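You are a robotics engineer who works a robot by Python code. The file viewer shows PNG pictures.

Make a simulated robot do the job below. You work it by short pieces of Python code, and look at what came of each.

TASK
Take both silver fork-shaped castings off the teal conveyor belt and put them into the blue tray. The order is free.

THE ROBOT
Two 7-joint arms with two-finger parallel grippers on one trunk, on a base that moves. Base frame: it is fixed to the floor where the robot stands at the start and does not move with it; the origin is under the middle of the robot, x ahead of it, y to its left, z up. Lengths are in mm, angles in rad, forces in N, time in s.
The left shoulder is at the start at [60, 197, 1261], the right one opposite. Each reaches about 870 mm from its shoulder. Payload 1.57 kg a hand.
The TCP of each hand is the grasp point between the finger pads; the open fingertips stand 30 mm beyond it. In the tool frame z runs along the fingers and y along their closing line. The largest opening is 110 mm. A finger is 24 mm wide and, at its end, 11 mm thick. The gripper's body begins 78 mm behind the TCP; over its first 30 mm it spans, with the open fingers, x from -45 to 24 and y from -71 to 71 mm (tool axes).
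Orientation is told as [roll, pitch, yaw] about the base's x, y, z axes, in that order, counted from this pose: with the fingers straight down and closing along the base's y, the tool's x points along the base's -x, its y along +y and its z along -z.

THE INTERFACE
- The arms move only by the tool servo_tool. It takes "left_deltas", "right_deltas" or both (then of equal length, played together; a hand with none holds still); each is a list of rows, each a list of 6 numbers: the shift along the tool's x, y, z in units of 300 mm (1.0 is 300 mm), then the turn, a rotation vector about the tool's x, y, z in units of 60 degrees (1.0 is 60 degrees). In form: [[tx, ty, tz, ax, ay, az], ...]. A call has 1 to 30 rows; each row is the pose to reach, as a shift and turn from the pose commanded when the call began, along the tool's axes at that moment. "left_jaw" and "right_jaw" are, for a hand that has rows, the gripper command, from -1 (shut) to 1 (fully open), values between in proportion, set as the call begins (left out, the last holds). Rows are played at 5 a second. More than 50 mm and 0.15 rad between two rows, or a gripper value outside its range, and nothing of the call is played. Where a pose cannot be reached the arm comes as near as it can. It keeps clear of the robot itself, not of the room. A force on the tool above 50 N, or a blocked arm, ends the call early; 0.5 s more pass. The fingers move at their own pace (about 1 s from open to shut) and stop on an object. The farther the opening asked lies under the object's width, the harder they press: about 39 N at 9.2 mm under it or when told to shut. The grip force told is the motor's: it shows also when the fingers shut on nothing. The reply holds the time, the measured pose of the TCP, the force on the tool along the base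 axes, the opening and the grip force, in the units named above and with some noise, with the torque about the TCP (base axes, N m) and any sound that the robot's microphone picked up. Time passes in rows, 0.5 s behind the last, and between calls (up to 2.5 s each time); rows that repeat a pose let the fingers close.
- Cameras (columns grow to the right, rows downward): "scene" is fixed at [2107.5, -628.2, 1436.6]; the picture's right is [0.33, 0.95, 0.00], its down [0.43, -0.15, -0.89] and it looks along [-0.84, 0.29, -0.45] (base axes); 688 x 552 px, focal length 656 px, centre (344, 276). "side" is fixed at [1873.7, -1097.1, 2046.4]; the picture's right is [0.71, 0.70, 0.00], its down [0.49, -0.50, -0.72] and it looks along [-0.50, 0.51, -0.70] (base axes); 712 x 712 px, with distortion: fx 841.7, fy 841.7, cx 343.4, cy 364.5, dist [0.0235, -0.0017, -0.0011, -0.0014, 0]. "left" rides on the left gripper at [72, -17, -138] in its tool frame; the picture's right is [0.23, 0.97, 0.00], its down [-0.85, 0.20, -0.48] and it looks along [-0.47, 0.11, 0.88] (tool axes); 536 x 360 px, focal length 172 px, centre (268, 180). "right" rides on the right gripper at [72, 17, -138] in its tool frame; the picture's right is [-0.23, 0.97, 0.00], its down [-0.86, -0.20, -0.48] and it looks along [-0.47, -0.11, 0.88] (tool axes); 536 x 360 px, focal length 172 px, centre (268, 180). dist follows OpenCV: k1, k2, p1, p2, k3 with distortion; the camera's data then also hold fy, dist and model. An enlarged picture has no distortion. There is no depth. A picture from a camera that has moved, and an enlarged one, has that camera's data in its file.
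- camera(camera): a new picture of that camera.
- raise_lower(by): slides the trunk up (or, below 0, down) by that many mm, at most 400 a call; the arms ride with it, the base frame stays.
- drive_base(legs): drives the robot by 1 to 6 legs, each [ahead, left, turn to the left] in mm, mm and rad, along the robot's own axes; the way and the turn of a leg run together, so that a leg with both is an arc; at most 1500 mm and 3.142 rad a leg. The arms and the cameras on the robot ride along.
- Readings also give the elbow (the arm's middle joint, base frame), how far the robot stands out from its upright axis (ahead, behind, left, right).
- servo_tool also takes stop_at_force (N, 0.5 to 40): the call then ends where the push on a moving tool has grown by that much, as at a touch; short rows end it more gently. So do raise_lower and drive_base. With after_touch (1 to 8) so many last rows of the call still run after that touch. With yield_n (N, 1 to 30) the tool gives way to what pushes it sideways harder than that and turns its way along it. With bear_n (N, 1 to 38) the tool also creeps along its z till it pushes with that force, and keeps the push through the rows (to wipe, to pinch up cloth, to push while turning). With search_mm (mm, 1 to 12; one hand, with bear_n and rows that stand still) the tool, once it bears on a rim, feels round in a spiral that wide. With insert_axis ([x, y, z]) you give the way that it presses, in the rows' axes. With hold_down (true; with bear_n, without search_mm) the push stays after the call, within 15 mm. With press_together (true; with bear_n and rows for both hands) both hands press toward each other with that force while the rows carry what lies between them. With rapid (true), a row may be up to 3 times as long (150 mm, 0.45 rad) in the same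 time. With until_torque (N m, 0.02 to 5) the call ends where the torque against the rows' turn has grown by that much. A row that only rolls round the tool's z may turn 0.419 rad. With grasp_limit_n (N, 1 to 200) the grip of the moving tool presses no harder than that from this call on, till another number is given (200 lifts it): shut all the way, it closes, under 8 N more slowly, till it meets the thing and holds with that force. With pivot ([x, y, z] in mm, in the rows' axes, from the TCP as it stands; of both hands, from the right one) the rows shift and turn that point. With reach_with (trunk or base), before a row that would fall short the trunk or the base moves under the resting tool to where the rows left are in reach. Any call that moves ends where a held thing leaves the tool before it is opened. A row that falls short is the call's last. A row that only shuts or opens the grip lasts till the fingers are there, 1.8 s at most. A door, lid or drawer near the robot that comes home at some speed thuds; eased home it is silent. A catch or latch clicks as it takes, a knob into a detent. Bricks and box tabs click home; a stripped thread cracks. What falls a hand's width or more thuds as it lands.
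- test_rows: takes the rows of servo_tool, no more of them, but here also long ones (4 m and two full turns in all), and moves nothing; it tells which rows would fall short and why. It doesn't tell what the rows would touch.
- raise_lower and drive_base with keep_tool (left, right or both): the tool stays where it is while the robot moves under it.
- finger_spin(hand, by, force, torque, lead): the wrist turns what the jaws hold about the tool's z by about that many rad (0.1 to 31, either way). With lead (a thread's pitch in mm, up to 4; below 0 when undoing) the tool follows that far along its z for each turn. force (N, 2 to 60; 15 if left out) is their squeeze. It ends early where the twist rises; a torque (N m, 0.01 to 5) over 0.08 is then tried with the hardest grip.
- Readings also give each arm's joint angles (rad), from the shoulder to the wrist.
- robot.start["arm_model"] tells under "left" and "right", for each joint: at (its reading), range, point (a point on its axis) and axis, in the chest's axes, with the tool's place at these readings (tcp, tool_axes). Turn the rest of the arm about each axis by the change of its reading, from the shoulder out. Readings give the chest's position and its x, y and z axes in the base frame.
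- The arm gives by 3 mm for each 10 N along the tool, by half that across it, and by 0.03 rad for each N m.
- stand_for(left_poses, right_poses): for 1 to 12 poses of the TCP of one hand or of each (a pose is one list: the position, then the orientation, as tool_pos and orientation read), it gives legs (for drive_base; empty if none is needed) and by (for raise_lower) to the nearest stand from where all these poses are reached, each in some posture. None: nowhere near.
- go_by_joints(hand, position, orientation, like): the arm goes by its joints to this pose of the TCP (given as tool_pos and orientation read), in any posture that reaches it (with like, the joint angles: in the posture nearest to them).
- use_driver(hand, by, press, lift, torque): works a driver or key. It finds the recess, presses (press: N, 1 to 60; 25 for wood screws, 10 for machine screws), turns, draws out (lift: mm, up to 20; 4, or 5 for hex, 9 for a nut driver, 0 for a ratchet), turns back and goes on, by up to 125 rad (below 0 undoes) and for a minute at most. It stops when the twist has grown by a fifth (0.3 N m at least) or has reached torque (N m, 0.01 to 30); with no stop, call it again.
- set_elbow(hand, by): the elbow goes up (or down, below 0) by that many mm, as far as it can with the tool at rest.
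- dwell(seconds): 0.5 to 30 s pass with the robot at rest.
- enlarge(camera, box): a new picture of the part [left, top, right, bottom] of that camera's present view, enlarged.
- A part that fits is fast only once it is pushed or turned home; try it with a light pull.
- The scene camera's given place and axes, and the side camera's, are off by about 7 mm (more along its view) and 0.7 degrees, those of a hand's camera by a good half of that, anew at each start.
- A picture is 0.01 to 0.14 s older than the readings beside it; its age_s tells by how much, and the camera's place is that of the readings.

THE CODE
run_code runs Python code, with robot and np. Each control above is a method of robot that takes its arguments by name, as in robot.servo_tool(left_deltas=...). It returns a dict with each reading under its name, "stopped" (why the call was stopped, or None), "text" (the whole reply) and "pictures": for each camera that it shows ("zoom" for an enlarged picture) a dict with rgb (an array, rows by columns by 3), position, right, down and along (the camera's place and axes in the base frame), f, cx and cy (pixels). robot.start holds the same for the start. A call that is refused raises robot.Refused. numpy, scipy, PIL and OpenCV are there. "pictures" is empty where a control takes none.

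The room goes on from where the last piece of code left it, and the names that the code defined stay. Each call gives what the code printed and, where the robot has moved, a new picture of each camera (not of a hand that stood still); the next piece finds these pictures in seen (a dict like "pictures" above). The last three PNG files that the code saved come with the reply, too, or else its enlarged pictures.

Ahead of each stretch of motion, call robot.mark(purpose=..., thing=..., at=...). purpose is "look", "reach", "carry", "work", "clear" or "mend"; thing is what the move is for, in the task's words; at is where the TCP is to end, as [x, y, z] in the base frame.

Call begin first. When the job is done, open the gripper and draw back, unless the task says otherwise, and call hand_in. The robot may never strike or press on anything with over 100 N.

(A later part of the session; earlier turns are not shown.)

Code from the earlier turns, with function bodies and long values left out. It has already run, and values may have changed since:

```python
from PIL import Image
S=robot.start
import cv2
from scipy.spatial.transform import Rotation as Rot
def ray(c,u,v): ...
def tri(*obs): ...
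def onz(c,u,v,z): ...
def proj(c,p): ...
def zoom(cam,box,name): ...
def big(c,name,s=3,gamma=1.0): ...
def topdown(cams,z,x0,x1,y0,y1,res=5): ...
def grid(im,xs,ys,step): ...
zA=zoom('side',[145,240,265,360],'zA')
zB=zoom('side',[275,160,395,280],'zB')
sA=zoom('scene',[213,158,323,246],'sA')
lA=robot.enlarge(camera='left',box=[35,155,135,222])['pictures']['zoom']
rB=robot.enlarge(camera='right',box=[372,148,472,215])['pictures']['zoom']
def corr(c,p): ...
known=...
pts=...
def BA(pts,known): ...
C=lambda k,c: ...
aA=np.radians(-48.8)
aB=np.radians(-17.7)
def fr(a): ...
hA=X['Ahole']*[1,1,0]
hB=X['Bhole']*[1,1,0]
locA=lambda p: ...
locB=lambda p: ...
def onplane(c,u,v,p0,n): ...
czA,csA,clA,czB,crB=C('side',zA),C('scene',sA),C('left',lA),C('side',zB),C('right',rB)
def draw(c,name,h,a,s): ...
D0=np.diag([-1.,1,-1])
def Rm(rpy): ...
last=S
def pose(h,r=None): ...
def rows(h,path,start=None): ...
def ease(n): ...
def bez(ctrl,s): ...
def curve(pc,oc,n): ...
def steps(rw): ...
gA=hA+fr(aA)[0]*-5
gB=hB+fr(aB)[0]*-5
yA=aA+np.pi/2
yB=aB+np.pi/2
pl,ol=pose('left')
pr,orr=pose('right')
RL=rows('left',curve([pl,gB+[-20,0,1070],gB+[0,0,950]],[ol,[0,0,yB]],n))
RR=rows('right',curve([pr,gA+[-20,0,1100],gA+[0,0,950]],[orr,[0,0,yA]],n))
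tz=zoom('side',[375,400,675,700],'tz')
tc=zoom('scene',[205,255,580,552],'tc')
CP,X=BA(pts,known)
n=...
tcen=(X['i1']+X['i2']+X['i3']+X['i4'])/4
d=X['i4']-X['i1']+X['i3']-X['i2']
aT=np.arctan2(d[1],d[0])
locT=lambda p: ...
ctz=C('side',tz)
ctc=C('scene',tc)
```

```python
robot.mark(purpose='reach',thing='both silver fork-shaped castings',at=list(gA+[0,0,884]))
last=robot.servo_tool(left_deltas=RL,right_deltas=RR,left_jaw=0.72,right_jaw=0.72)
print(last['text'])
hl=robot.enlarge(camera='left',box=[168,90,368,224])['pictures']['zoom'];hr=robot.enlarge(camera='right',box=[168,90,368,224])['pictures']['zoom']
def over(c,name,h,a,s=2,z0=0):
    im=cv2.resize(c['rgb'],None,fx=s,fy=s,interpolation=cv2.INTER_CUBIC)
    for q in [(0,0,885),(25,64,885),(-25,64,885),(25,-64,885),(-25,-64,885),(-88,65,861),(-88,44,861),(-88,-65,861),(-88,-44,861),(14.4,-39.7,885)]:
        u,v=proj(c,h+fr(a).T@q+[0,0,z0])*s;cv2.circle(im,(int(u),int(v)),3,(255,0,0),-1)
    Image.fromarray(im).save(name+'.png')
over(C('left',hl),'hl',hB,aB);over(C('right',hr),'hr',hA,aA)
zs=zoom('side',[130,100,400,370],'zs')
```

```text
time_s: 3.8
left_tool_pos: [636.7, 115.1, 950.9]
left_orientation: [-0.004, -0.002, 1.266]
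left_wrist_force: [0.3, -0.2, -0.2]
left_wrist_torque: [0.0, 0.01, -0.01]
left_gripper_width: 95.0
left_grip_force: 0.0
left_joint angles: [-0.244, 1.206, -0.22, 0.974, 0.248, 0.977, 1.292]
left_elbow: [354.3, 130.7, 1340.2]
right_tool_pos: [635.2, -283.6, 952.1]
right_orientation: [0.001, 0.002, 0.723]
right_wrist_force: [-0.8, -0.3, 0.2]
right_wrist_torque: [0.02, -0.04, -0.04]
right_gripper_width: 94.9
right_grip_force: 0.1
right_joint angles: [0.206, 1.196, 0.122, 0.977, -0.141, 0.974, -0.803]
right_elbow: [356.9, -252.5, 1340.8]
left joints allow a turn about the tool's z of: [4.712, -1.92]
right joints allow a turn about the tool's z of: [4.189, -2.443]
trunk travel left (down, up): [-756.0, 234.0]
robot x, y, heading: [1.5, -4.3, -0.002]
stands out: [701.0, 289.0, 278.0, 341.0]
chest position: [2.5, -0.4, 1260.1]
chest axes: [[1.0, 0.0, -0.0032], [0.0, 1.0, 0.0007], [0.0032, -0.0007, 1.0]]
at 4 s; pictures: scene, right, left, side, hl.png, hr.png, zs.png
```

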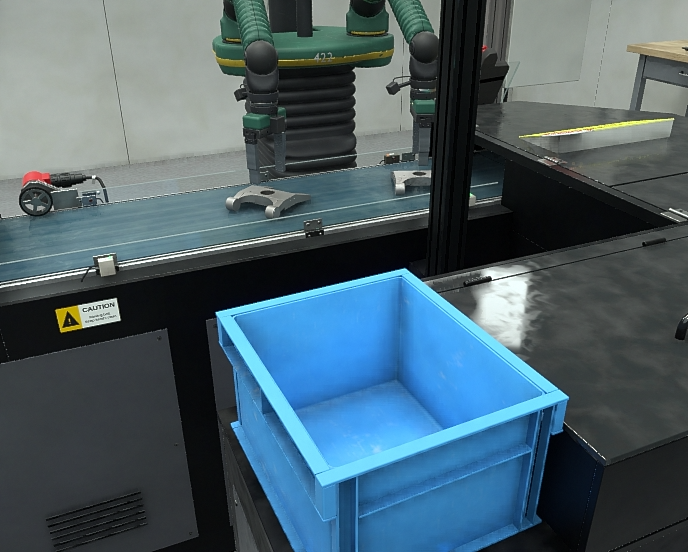

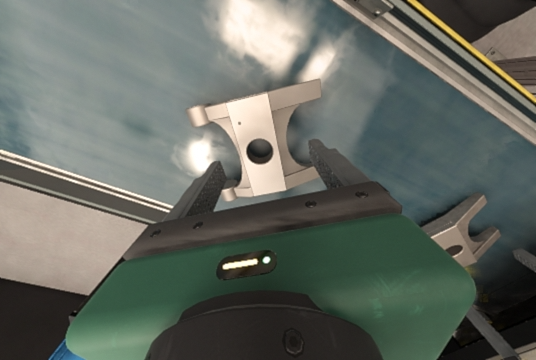

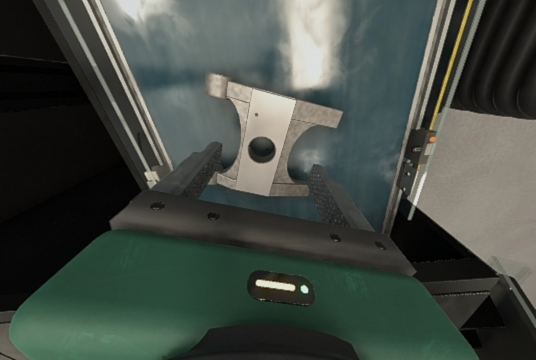

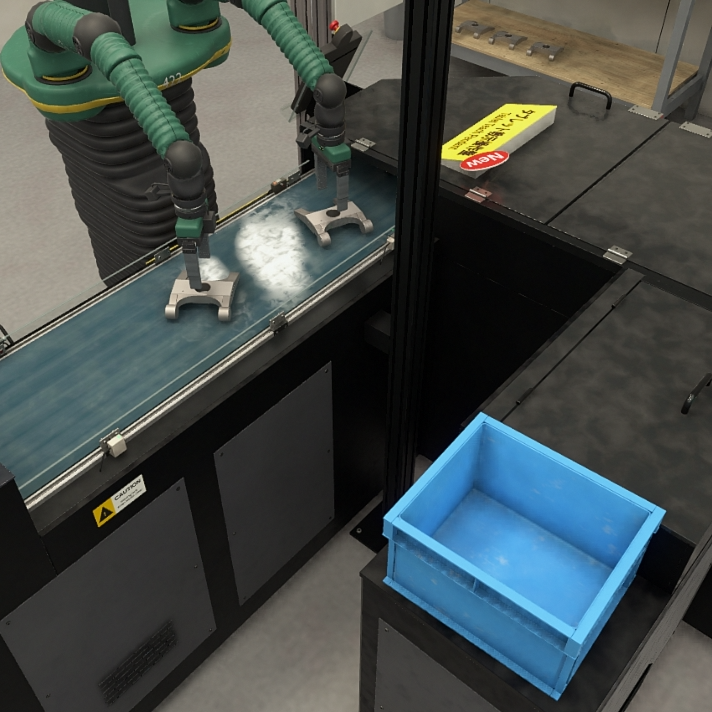

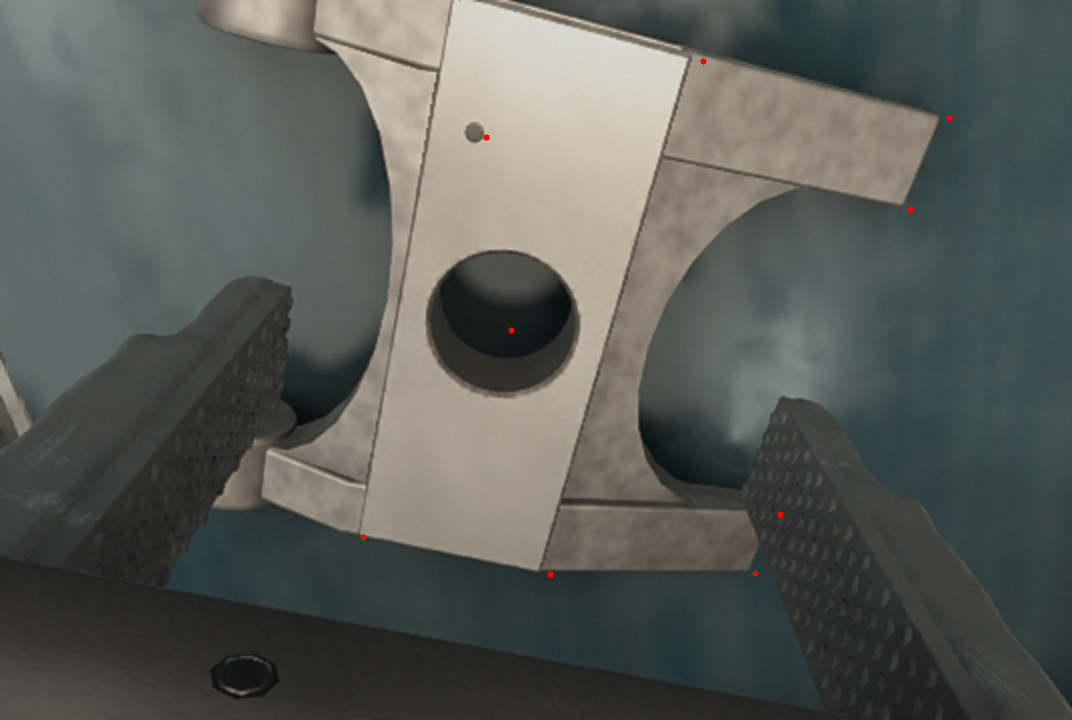

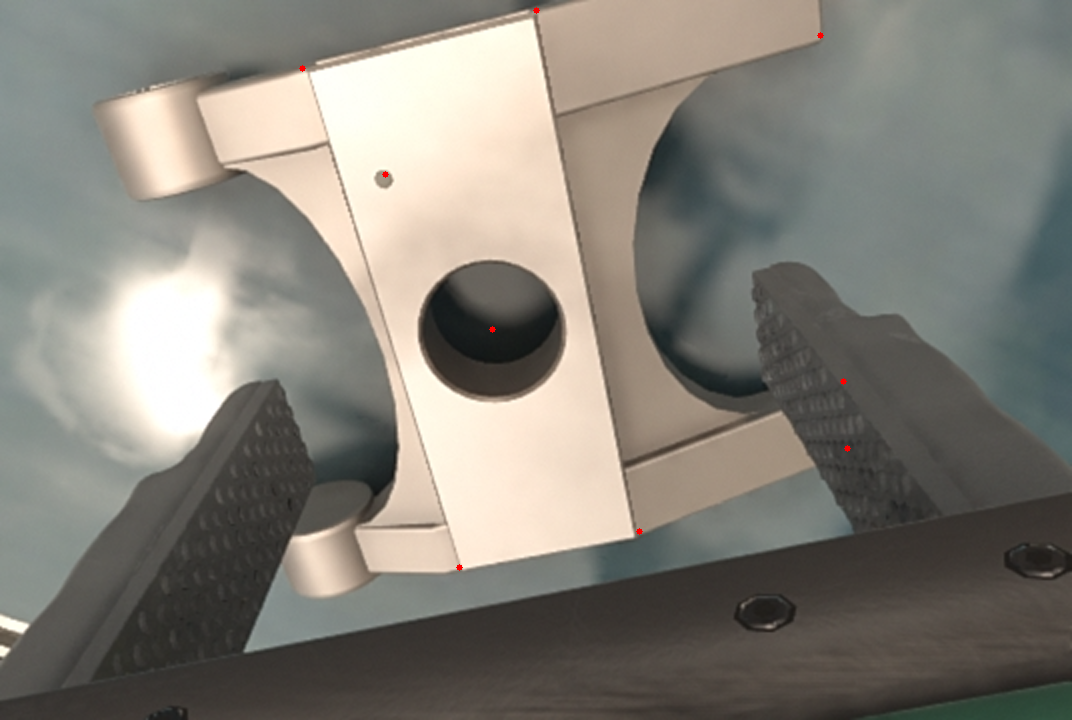

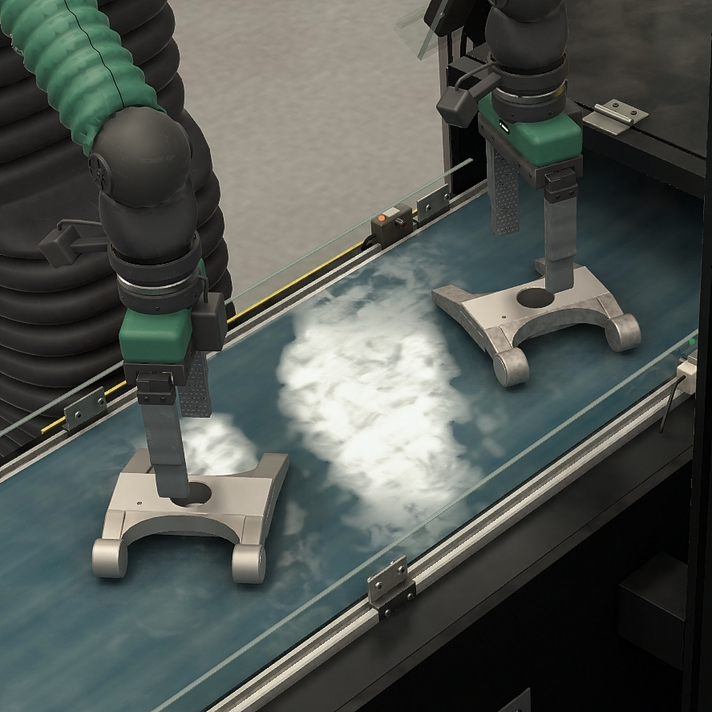

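```python
hBn=onz(C('left',hl),503/2,323/2,885);hAn=onz(C('right',hr),492/2,331/2,885);print(hBn,hAn)
gB2=(0.7*hBn+0.3*X['Bhole'])*[1,1,0]+fr(aB)[0]*-5;gA2=(0.7*hAn+0.3*X['Ahole'])*[1,1,0]+fr(aA)[0]*-5
pl,ol=pose('left');pr,orr=pose('right')
RL=rows('left',curve([pl,gB2+[0,0,885]],[ol,[0,0,yB]],5));RR=rows('right',curve([pr,gA2+[0,0,885]],[orr,[0,0,yA]],5))
last=robot.servo_tool(left_deltas=RL,right_deltas=RR)
def brief(r=None):
    r=r or last
    print('stopped',r['stopped'],'t',r['time_s'],'base',r['robot x, y, heading'],'out',r['stands out'])
    for h in('left','right'):print(h,*[r[h+k] for k in('_tool_pos','_orientation','_wrist_force','_wrist_torque','_gripper_width','_grip_force')])
brief()
if last['stopped'] is None and max(np.linalg.norm(last['left_wrist_force']),np.linalg.norm(last['right_wrist_force']))<5:
    last=robot.servo_tool(left_deltas=[[0]*6],right_deltas=[[0]*6],left_jaw=-1,right_jaw=-1)
    print(last['text'])
```

```text
[644.  111.4 885. ] [ 641.1 -287.2  885. ]
stopped None t 5.3 base [1.5, -4.3, -0.002] out [703.0, 289.0, 277.0, 341.0]
left [639.5, 115.9, 885.0] [0.008, -0.002, 1.254] [0.5, 0.6, -0.1] [0.02, 0.02, -0.02] 95.0 0.1
right [638.9, -282.1, 883.9] [0.003, 0.004, 0.723] [0.2, 0.0, 0.5] [-0.02, 0.0, 0.0] 94.9 0.1
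time_s: 6.4
left_tool_pos: [637.4, 114.6, 885.4]
left_orientation: [0.008, -0.002, 1.256]
left_wrist_force: [-2.1, -1.4, 1.3]
left_mean force: [0.32, -1.13, 1.24]
left_wrist_torque: [-0.15, -0.15, 0.05]
left_gripper_width: 66.6
left_grip_force: 39.5
left_joint angles: [-0.229, 1.386, -0.211, 0.831, 0.251, 0.948, 1.297]
left_elbow: [366.6, 132.8, 1284.8]
right_tool_pos: [638.7, -282.5, 883.9]
right_orientation: [0.003, 0.0, 0.714]
right_wrist_force: [-2.2, 1.3, 2.0]
right_mean force: [0.47, 0.38, 0.51]
right_wrist_torque: [-0.17, -0.12, 0.18]
right_gripper_width: 67.2
right_grip_force: 39.2
right_joint angles: [0.195, 1.384, 0.119, 0.822, -0.143, 0.941, -0.805]
right_elbow: [368.2, -252.2, 1284.9]
left joints allow a turn about the tool's z of: [4.712, -1.92]
right joints allow a turn about the tool's z of: [4.189, -2.443]
trunk travel left (down, up): [-756.0, 234.0]
robot x, y, heading: [1.5, -4.3, -0.002]
stands out: [699.0, 289.0, 277.0, 342.0]
chest position: [2.4, -0.7, 1260.1]
chest axes: [[1.0, 0.0, -0.0031], [0.0, 1.0, 0.0009], [0.0031, -0.0009, 1.0]]
at 6 s; pictures: scene, right, left, side
```

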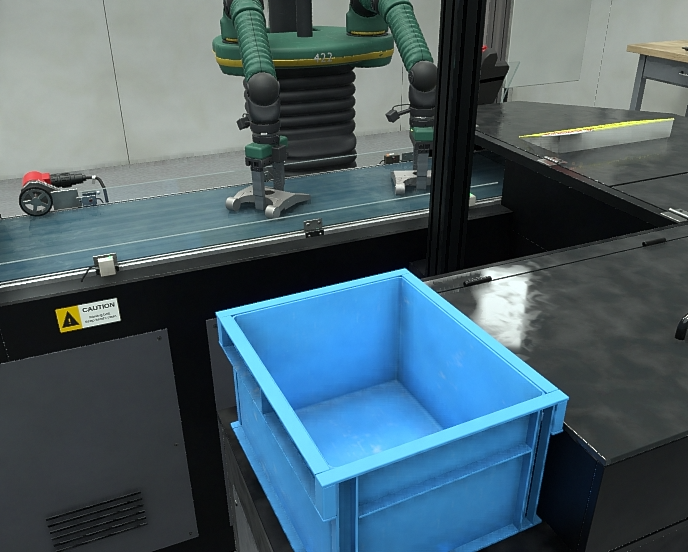

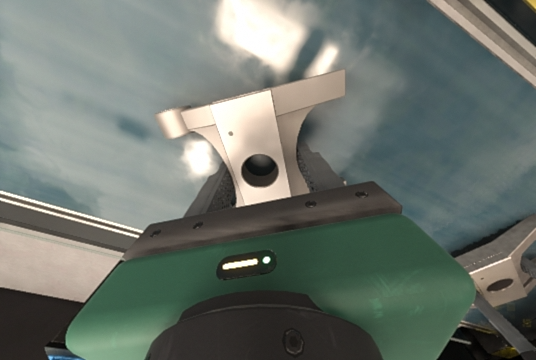

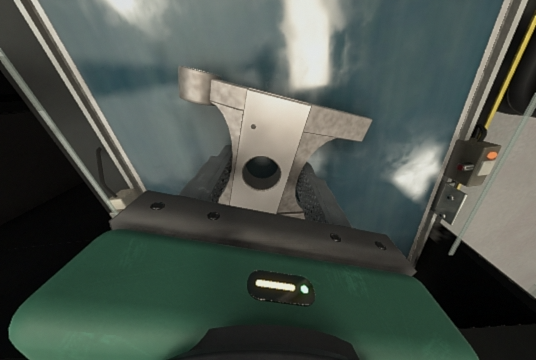

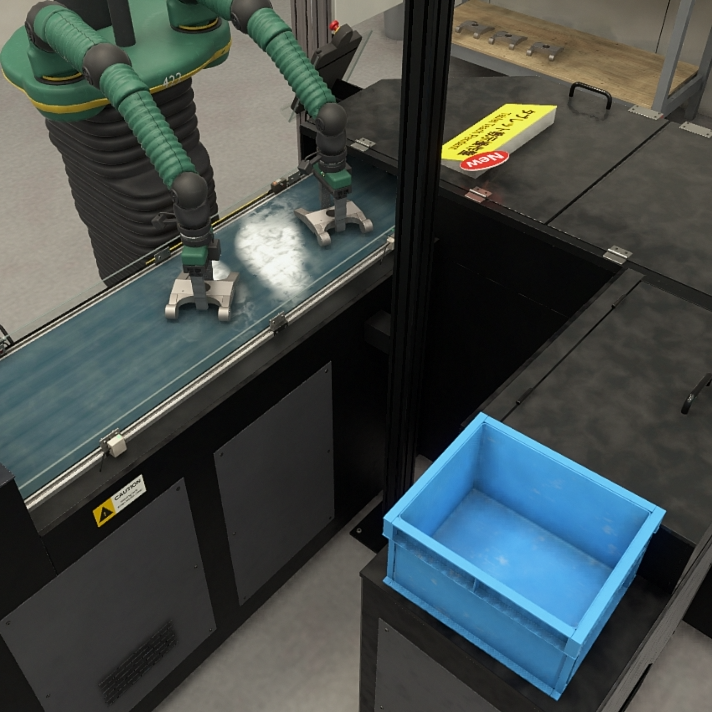

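```python
grasp=last
robot.mark(purpose='carry',thing='both silver fork-shaped castings',at=[390,-190,1130])
pl,ol=pose('left');pr,orr=pose('right');n=16
RL=rows('left',curve([pl,pl+[0,0,130],pl+[-20,0,240],[390,150,1130]],[[0,0,yB],[0,0,yB],[0,0,np.pi/2]],n))
RR=rows('right',curve([pr,pr+[0,0,130],pr+[-20,0,240],[390,-190,1130]],[[0,0,yA],[0,0,yA],[0,0,0]],n))
print(steps(RL),steps(RR));t=robot.test_rows(left_deltas=RL,right_deltas=RR)['text'];print(t)
if t.startswith('every'):
    last=robot.servo_tool(left_deltas=RL,right_deltas=RR);brief()
    big(robot.camera(camera='right')['pictures']['right'],'r3',3,.8);big(robot.camera(camera='left')['pictures']['left'],'l3',3,.8)
```

```text
(np.float64(33.7), np.float64(0.034)) (np.float64(34.8), np.float64(0.079))
every row is in reach
stopped stopped in row 8 (right hand): the held thing left the tool; the commanded pose is now the measured one t 8.6 base [1.4, -4.3, -0.002] out [653.0, 289.0, 280.0, 328.0]
left [593.6, 122.2, 1060.0] [0.0, 0.003, 1.334] [0.7, -0.4, -7.2] [0.0, 0.06, -0.01] 67.1 38.8
right [590.6, -267.7, 1063.5] [0.004, -0.002, 0.566] [-0.9, -0.8, -0.8] [-0.01, 0.02, 0.02] 0.1 29.9
at 9 s; pictures: scene, right, left, side, r3.png, l3.png
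```

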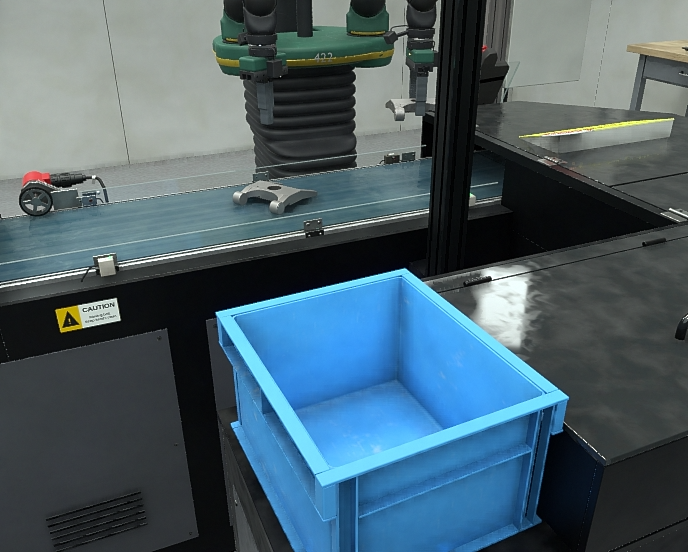

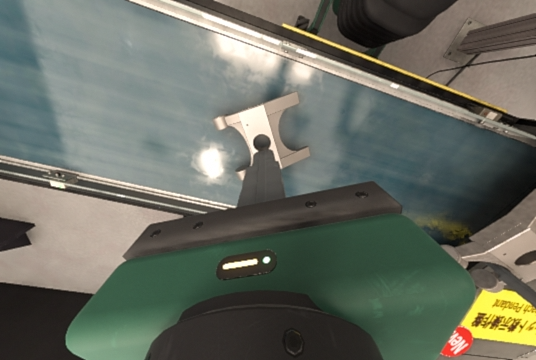

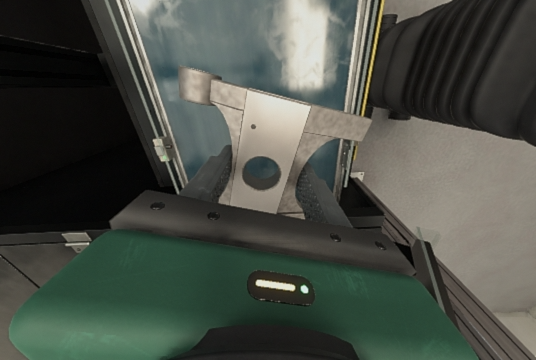

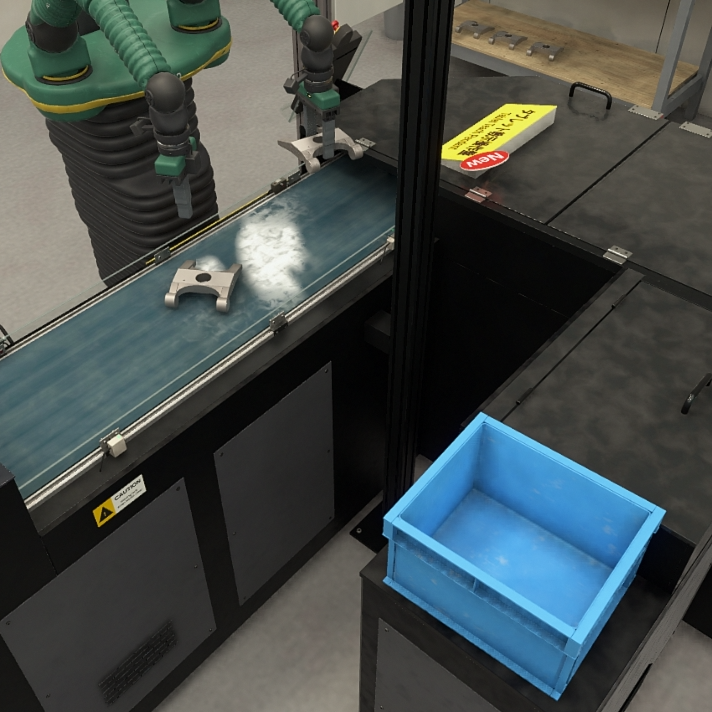

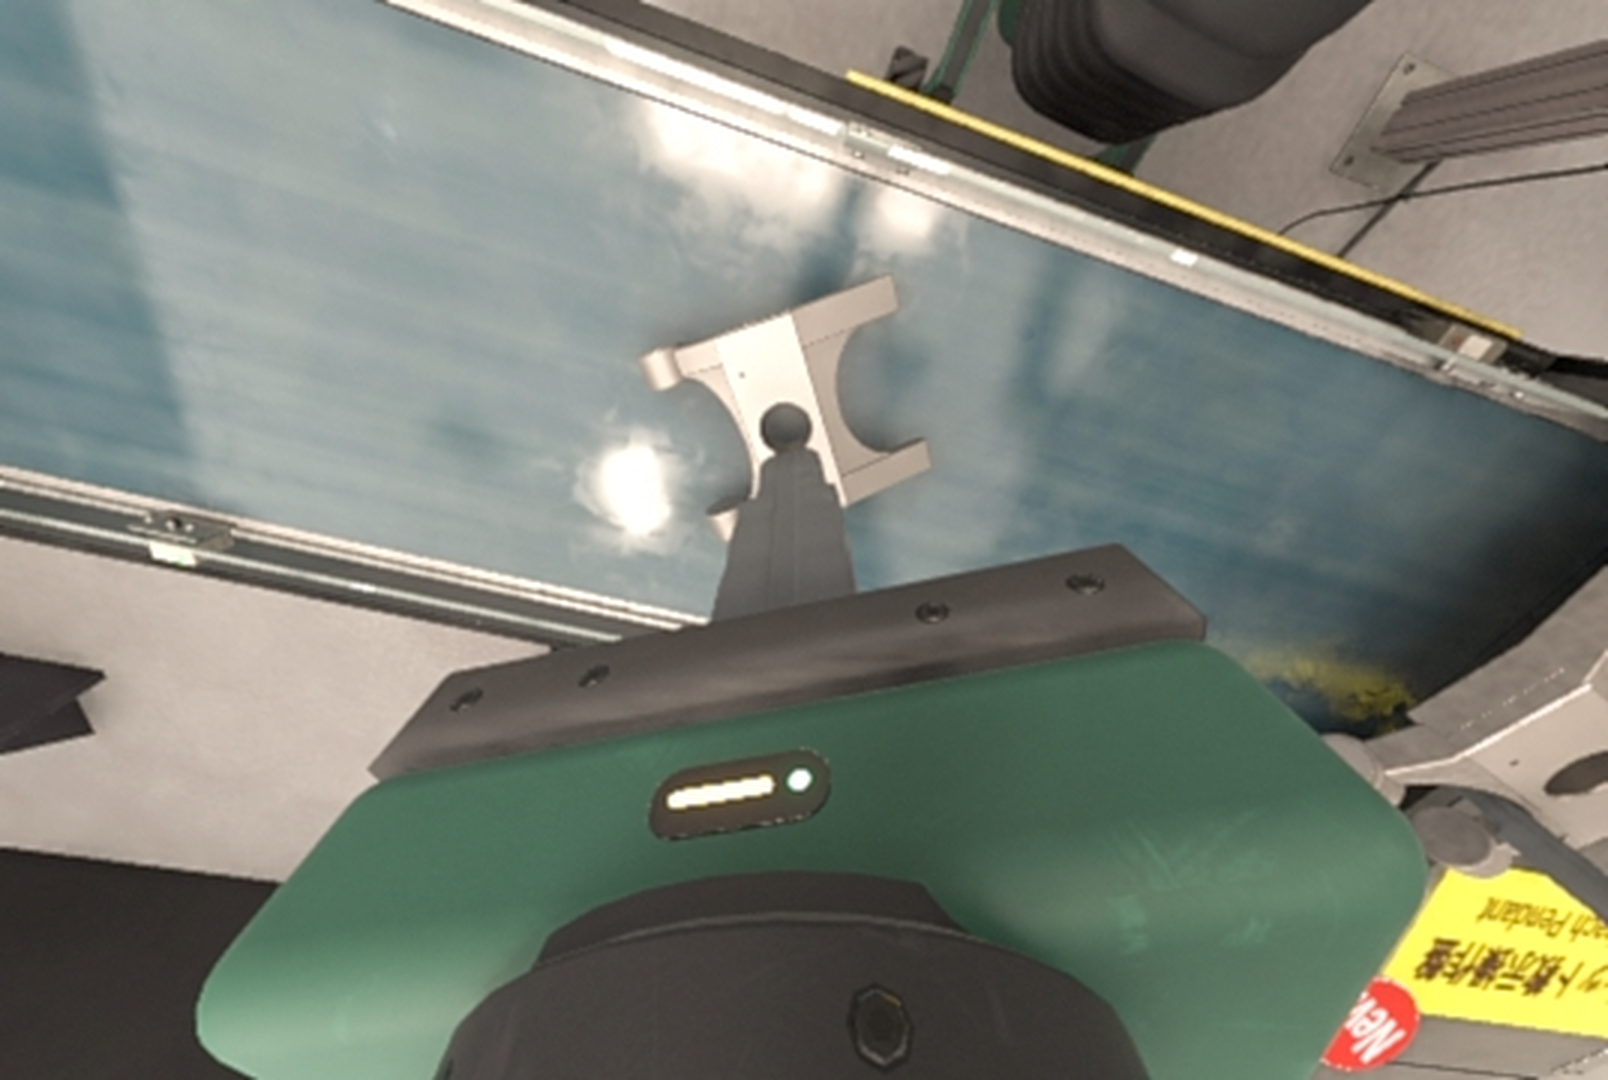

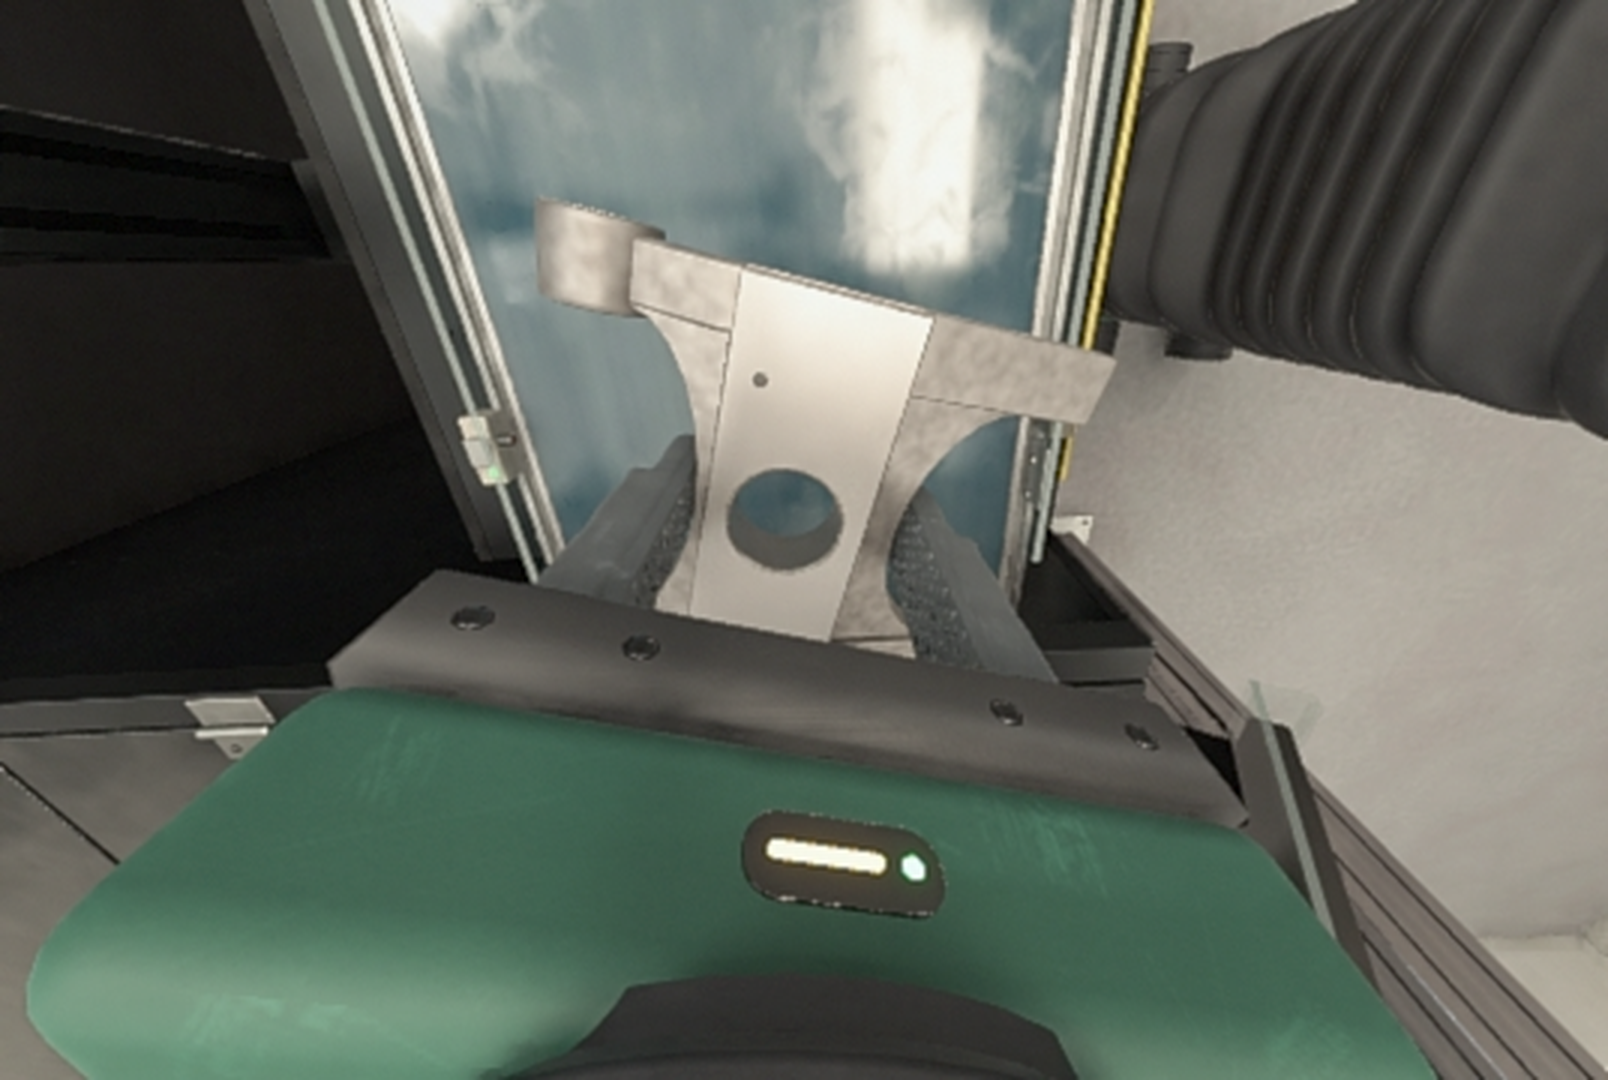

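```python
print(last['text']);print(last.keys())
pth=curve([pr,pr+[0,0,130],pr+[-20,0,240],[390,-190,1130]],[[0,0,yA],[0,0,yA],[0,0,0]],16)
for i,(p,o) in enumerate(pth[:9]):print(i+1,p.round(),o[2].round(3))
zA2=zoom('side',[145,230,265,350],'zA2');sA2=zoom('scene',[218,153,328,241],'sA2')
rA2=robot.enlarge(camera='right',box=[180,75,350,189])['pictures']['zoom'];big(rA2,'rA2',2)
```

```text
time_s: 8.6
left_tool_pos: [593.6, 122.2, 1060.0]
left_orientation: [0.0, 0.003, 1.334]
left_wrist_force: [0.7, -0.4, -7.2]
left_wrist_torque: [0.0, 0.06, -0.01]
left_gripper_width: 67.1
left_grip_force: 38.8
left_joint angles: [-0.295, 0.843, -0.257, 1.318, 0.23, 1.005, 1.33]
left_elbow: [305.8, 131.1, 1444.3]
right_tool_pos: [590.6, -267.7, 1063.5]
right_orientation: [0.004, -0.002, 0.566]
right_wrist_force: [-0.9, -0.8, -0.8]
right_wrist_torque: [-0.01, 0.02, 0.02]
right_gripper_width: 0.1
right_grip_force: 29.9
right_joint angles: [0.202, 0.81, 0.11, 1.337, -0.091, 0.995, -0.644]
right_elbow: [303.6, -243.5, 1450.8]
left joints allow a turn about the tool's z of: [4.887, -1.745]
right joints allow a turn about the tool's z of: [4.189, -2.793]
trunk travel left (down, up): [-756.0, 234.0]
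robot x, y, heading: [1.4, -4.3, -0.002]
stands out: [653.0, 289.0, 280.0, 328.0]
chest position: [5.6, -0.5, 1260.2]
chest axes: [[1.0, 0.0, -0.0054], [0.0, 1.0, 0.0005], [0.0054, -0.0005, 1.0]]
stopped in row 8 (right hand): the held thing left the tool; the commanded pose is now the measured one
dict_keys(['stopped', 'text', 'time_s', 'left_tool_pos', 'left_orientation', 'left_wrist_force', 'left_wrist_torque', 'left_gripper_width', 'left_grip_force', 'left_joint angles', 'left_elbow', 'right_tool_pos', 'right_orientation', 'right_wrist_force', 'right_wrist_torque', 'right_gripper_width', 'right_grip_force', 'right_joint angles', 'right_elbow', "left joints allow a turn about the tool's z of", "right joints allow a turn about the tool's z of", 'trunk travel left (down, up)', 'robot x, y, heading', 'stands out', 'chest position', 'chest axes', 'stopped in row 8 (right hand)', 'pictures'])
1 [ 639. -282.  896.] 0.718
2 [ 638. -282.  914.] 0.715
3 [ 637. -282.  937.] 0.708
4 [ 634. -282.  964.] 0.693
5 [ 628. -280.  993.] 0.67
6 [ 618. -277. 1024.] 0.637
7 [ 601. -271. 1053.] 0.594
8 [ 578. -263. 1077.] 0.539
9 [ 550. -253. 1096.] 0.475
at 9 s; pictures: zA2.png, sA2.png, rA2.png
```

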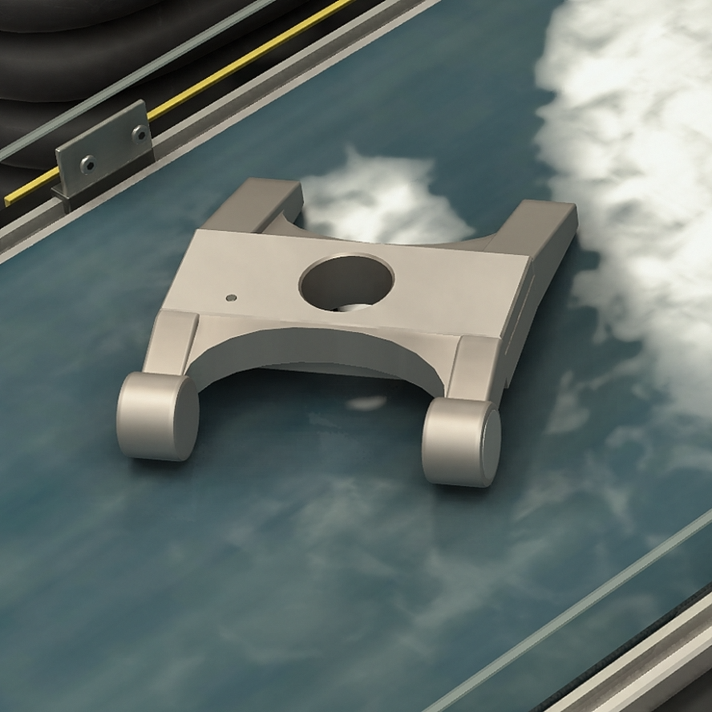

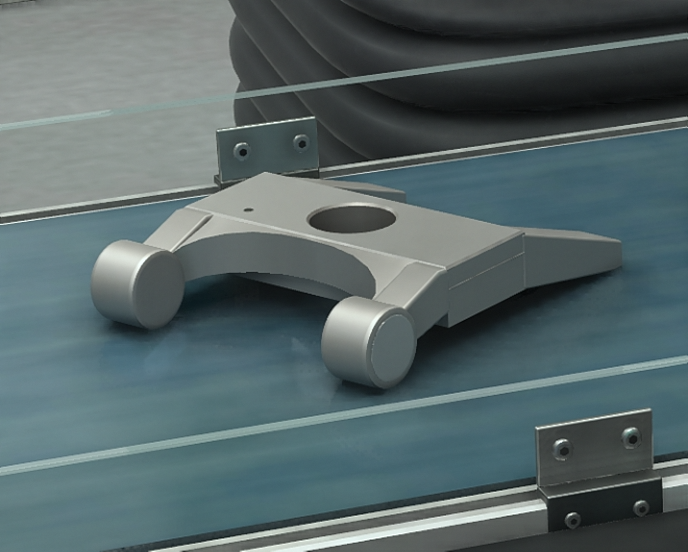

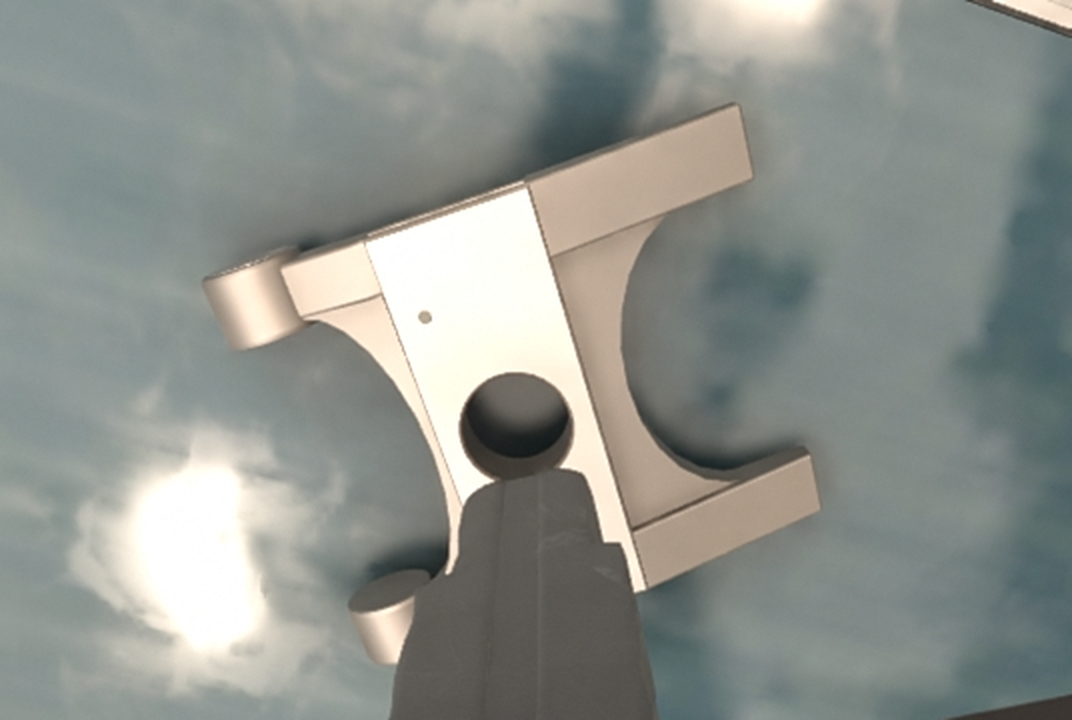

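```python
c1,c2,c3=C('side',zA2),C('scene',sA2),C('right',rA2)
h,e=tri((c1,347,283),(c2,351,217),(c3,516.5/2,426/2));print(h,e)
k1,e1=tri((c1,197,229),(c2,265,172),(c3,527/2,184/2));k2,e2=tri((c1,529,256),(c2,524,233),(c3,647/2,588/2));print(k1,e1,k2,e2)
aA2=np.arctan2(*(k2-k1)[[1,0]])-np.pi/2
d=onz(c3,647/2,588/2,885)-onz(c3,527/2,184/2,885);aA2b=np.arctan2(d[1],d[0])-np.pi/2;print(np.degrees([aA2,aA2b]))
aA2=(aA2+aA2b)/2;hA2=h*[1,1,0];yA2=aA2+np.pi/2;gA3=hA2+fr(aA2)[0]*-5.5+[0,0,882]
pr,orr=pose('right')
RR=rows('right',curve([pr,gA3+[0,0,130],gA3+[0,0,60],gA3],[orr,[0,0,yA2],[0,0,yA2]],12));print(gA3,yA2,steps(RR))
if max(e+e1+e2)<3:
    robot.mark(purpose='mend',thing='silver fork-shaped casting that slipped back onto the belt',at=list(gA3))
    last=robot.servo_tool(right_deltas=RR,right_jaw=0.72);brief()
    if last['stopped'] is None and np.linalg.norm(last['right_wrist_force'])<5:
        last=robot.servo_tool(right_deltas=[[0]*6]*2,right_jaw=-1);brief()
        g0=robot.enlarge(camera='right',box=[140,55,370,209])['pictures']['zoom'];big(g0,'g0',2)
```

```text
[ 616.2 -264.5  885.7] [0.1, 0.2, 0.3]
[ 550.9 -283.4  885.5] [0.6, 0.4, 0.4] [ 653.1 -206.3  885.1] [1.3, 1.1, 0.6]
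[-52.969 -53.05 ]
[ 612.891 -260.107  882.   ] 0.6456088346067859 (np.float64(20.2), np.float64(0.012))
stopped None t 12.0 base [1.5, -4.3, -0.002] out [664.0, 288.0, 280.0, 319.0]
left [592.4, 122.2, 1061.5] [-0.001, 0.003, 1.334] [0.3, 0.3, -7.6] [0.05, 0.04, 0.0] 67.1 38.7
right [611.6, -260.4, 885.3] [0.002, 0.001, 0.644] [0.5, 0.7, -0.5] [-0.02, 0.01, 0.0] 95.0 0.1
stopped None t 12.9 base [1.5, -4.3, -0.002] out [664.0, 288.0, 280.0, 320.0]
left [592.6, 122.0, 1061.5] [-0.001, 0.003, 1.334] [-0.1, 0.6, -6.4] [0.03, 0.05, -0.01] 67.1 38.9
right [611.5, -260.8, 885.3] [-0.002, -0.001, 0.643] [0.7, -1.9, 3.9] [0.69, 0.08, 0.12] 66.8 38.9
at 13 s; pictures: scene, right, side, g0.png
```

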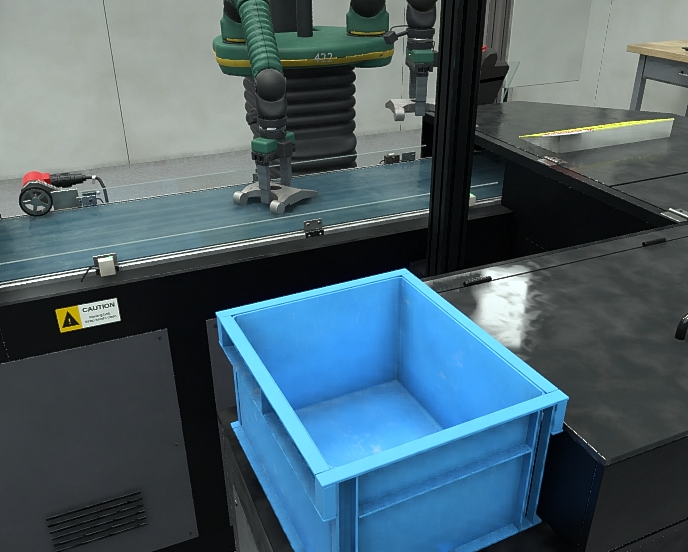

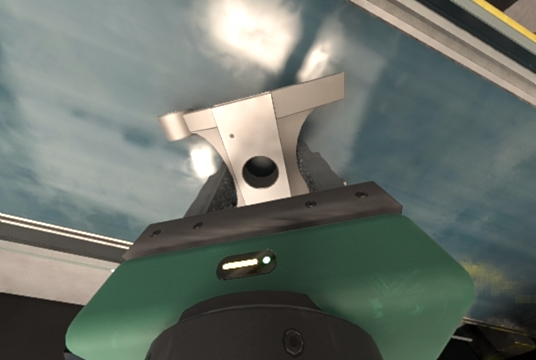

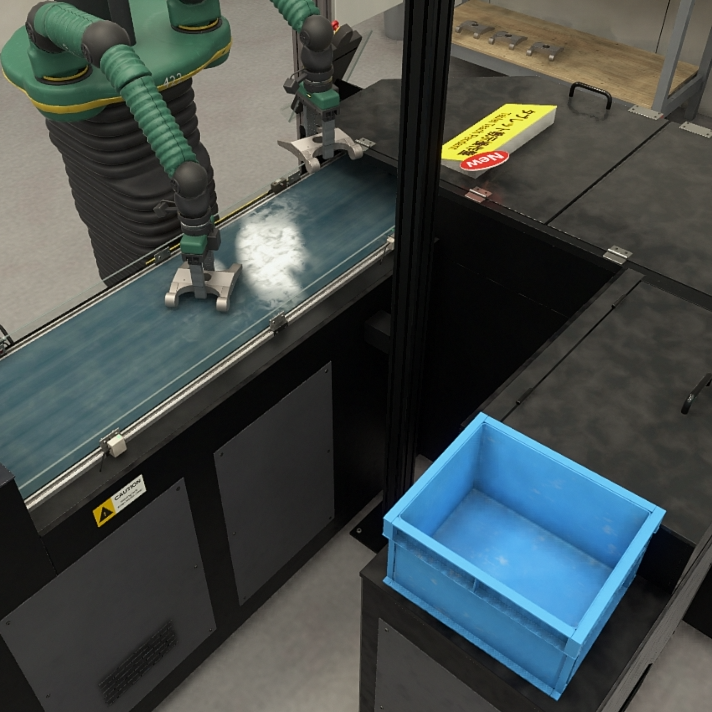

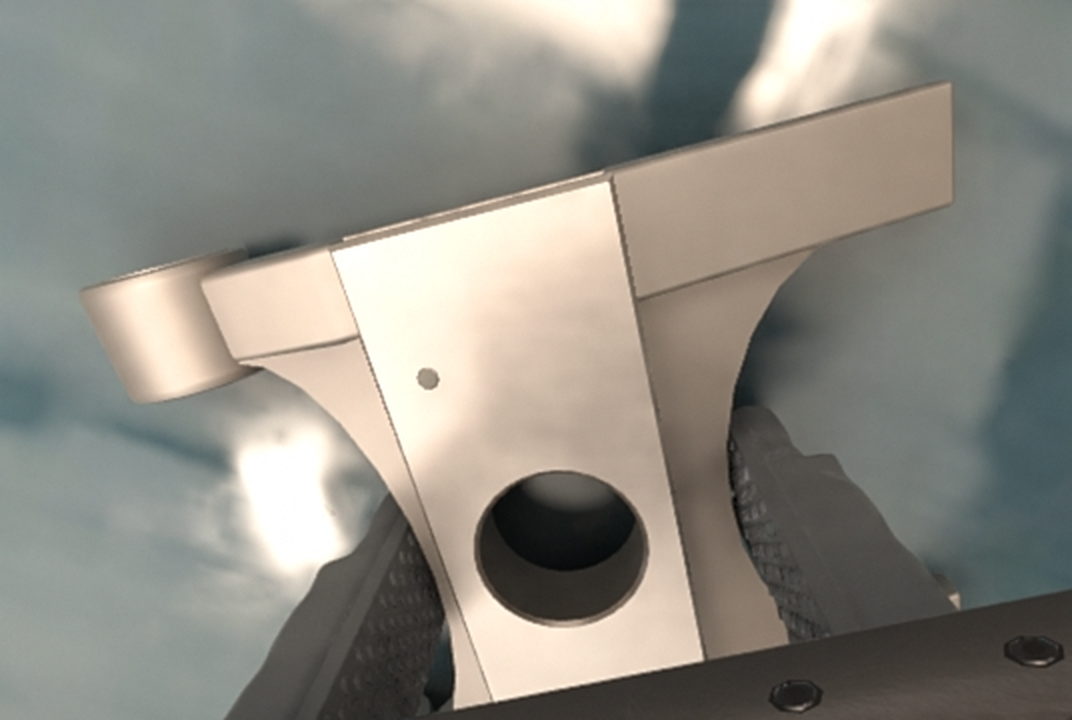

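```python
grasp2=last
pr,orr=pose('right')
robot.mark(purpose='mend',thing='silver fork-shaped casting that slipped back onto the belt',at=list(pr+[0,0,25]))
RR=rows('right',curve([pr,pr+[0,0,25]],[orr,orr],4))
last=robot.servo_tool(right_deltas=RR);brief()
g1=robot.enlarge(camera='right',box=[140,55,370,209])['pictures']['zoom'];big(g1,'g1',2)
gl1=robot.enlarge(camera='left',box=[160,55,390,209])['pictures']['zoom']
last=robot.dwell(seconds=1.5);brief();print(last.get('right_mean force'),last.get('left_mean force'))
g2=robot.enlarge(camera='right',box=[140,55,370,209])['pictures']['zoom'];big(g2,'g2',2)
gl2=robot.enlarge(camera='left',box=[160,55,390,209])['pictures']['zoom'];big(gl2,'gl2',2)
def shift(a,b,u,v,r=22):
    A=cv2.cvtColor(a['rgb'],cv2.COLOR_RGB2GRAY);B=cv2.cvtColor(b['rgb'],cv2.COLOR_RGB2GRAY)
    T=cv2.resize(A[v-r:v+r,u-r:u+r],None,fx=4,fy=4,interpolation=cv2.INTER_CUBIC);W=cv2.resize(B[v-r-25:v+r+25,u-r-25:u+r+25],None,fx=4,fy=4,interpolation=cv2.INTER_CUBIC)
    m=cv2.matchTemplate(W,T,cv2.TM_CCOEFF_NORMED);_,q,_,l=cv2.minMaxLoc(m);return (l[0]/4-25,l[1]/4-25,round(q,2))
print(shift(g0,g1,214,189,12),shift(g1,g2,214,189,12),shift(g0,g1,281,274,46),shift(g1,g2,281,274,46))
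```

```text
stopped None t 14.1 base [1.5, -4.3, -0.002] out [664.0, 288.0, 280.0, 319.0]
left [593.4, 121.3, 1059.9] [-0.001, 0.003, 1.334] [0.7, 0.0, -7.3] [0.0, 0.02, -0.01] 67.1 39.1
right [611.8, -260.8, 910.7] [-0.001, 0.003, 0.642] [-0.4, -0.2, -8.4] [0.06, -0.01, 0.04] 66.7 39.4
stopped None t 15.6 base [1.5, -4.3, -0.002] out [663.0, 288.0, 280.0, 319.0]
left [593.3, 121.2, 1059.9] [-0.001, 0.003, 1.334] [-0.3, 0.5, -7.5] [0.03, 0.03, 0.01] 67.1 38.6
right [611.7, -261.1, 910.5] [-0.002, 0.003, 0.642] [0.3, -0.4, -7.1] [0.08, 0.05, -0.03] 66.7 38.4
[0.05, -0.14, -7.28] [-0.07, 0.14, -7.16]
(0.0, 0.0, 1.0) (0.0, 0.0, 0.99) (0.0, 0.0, 0.98) (0.0, 0.0, 1.0)
at 16 s; pictures: scene, right, side, g1.png, g2.png, gl2.png
```

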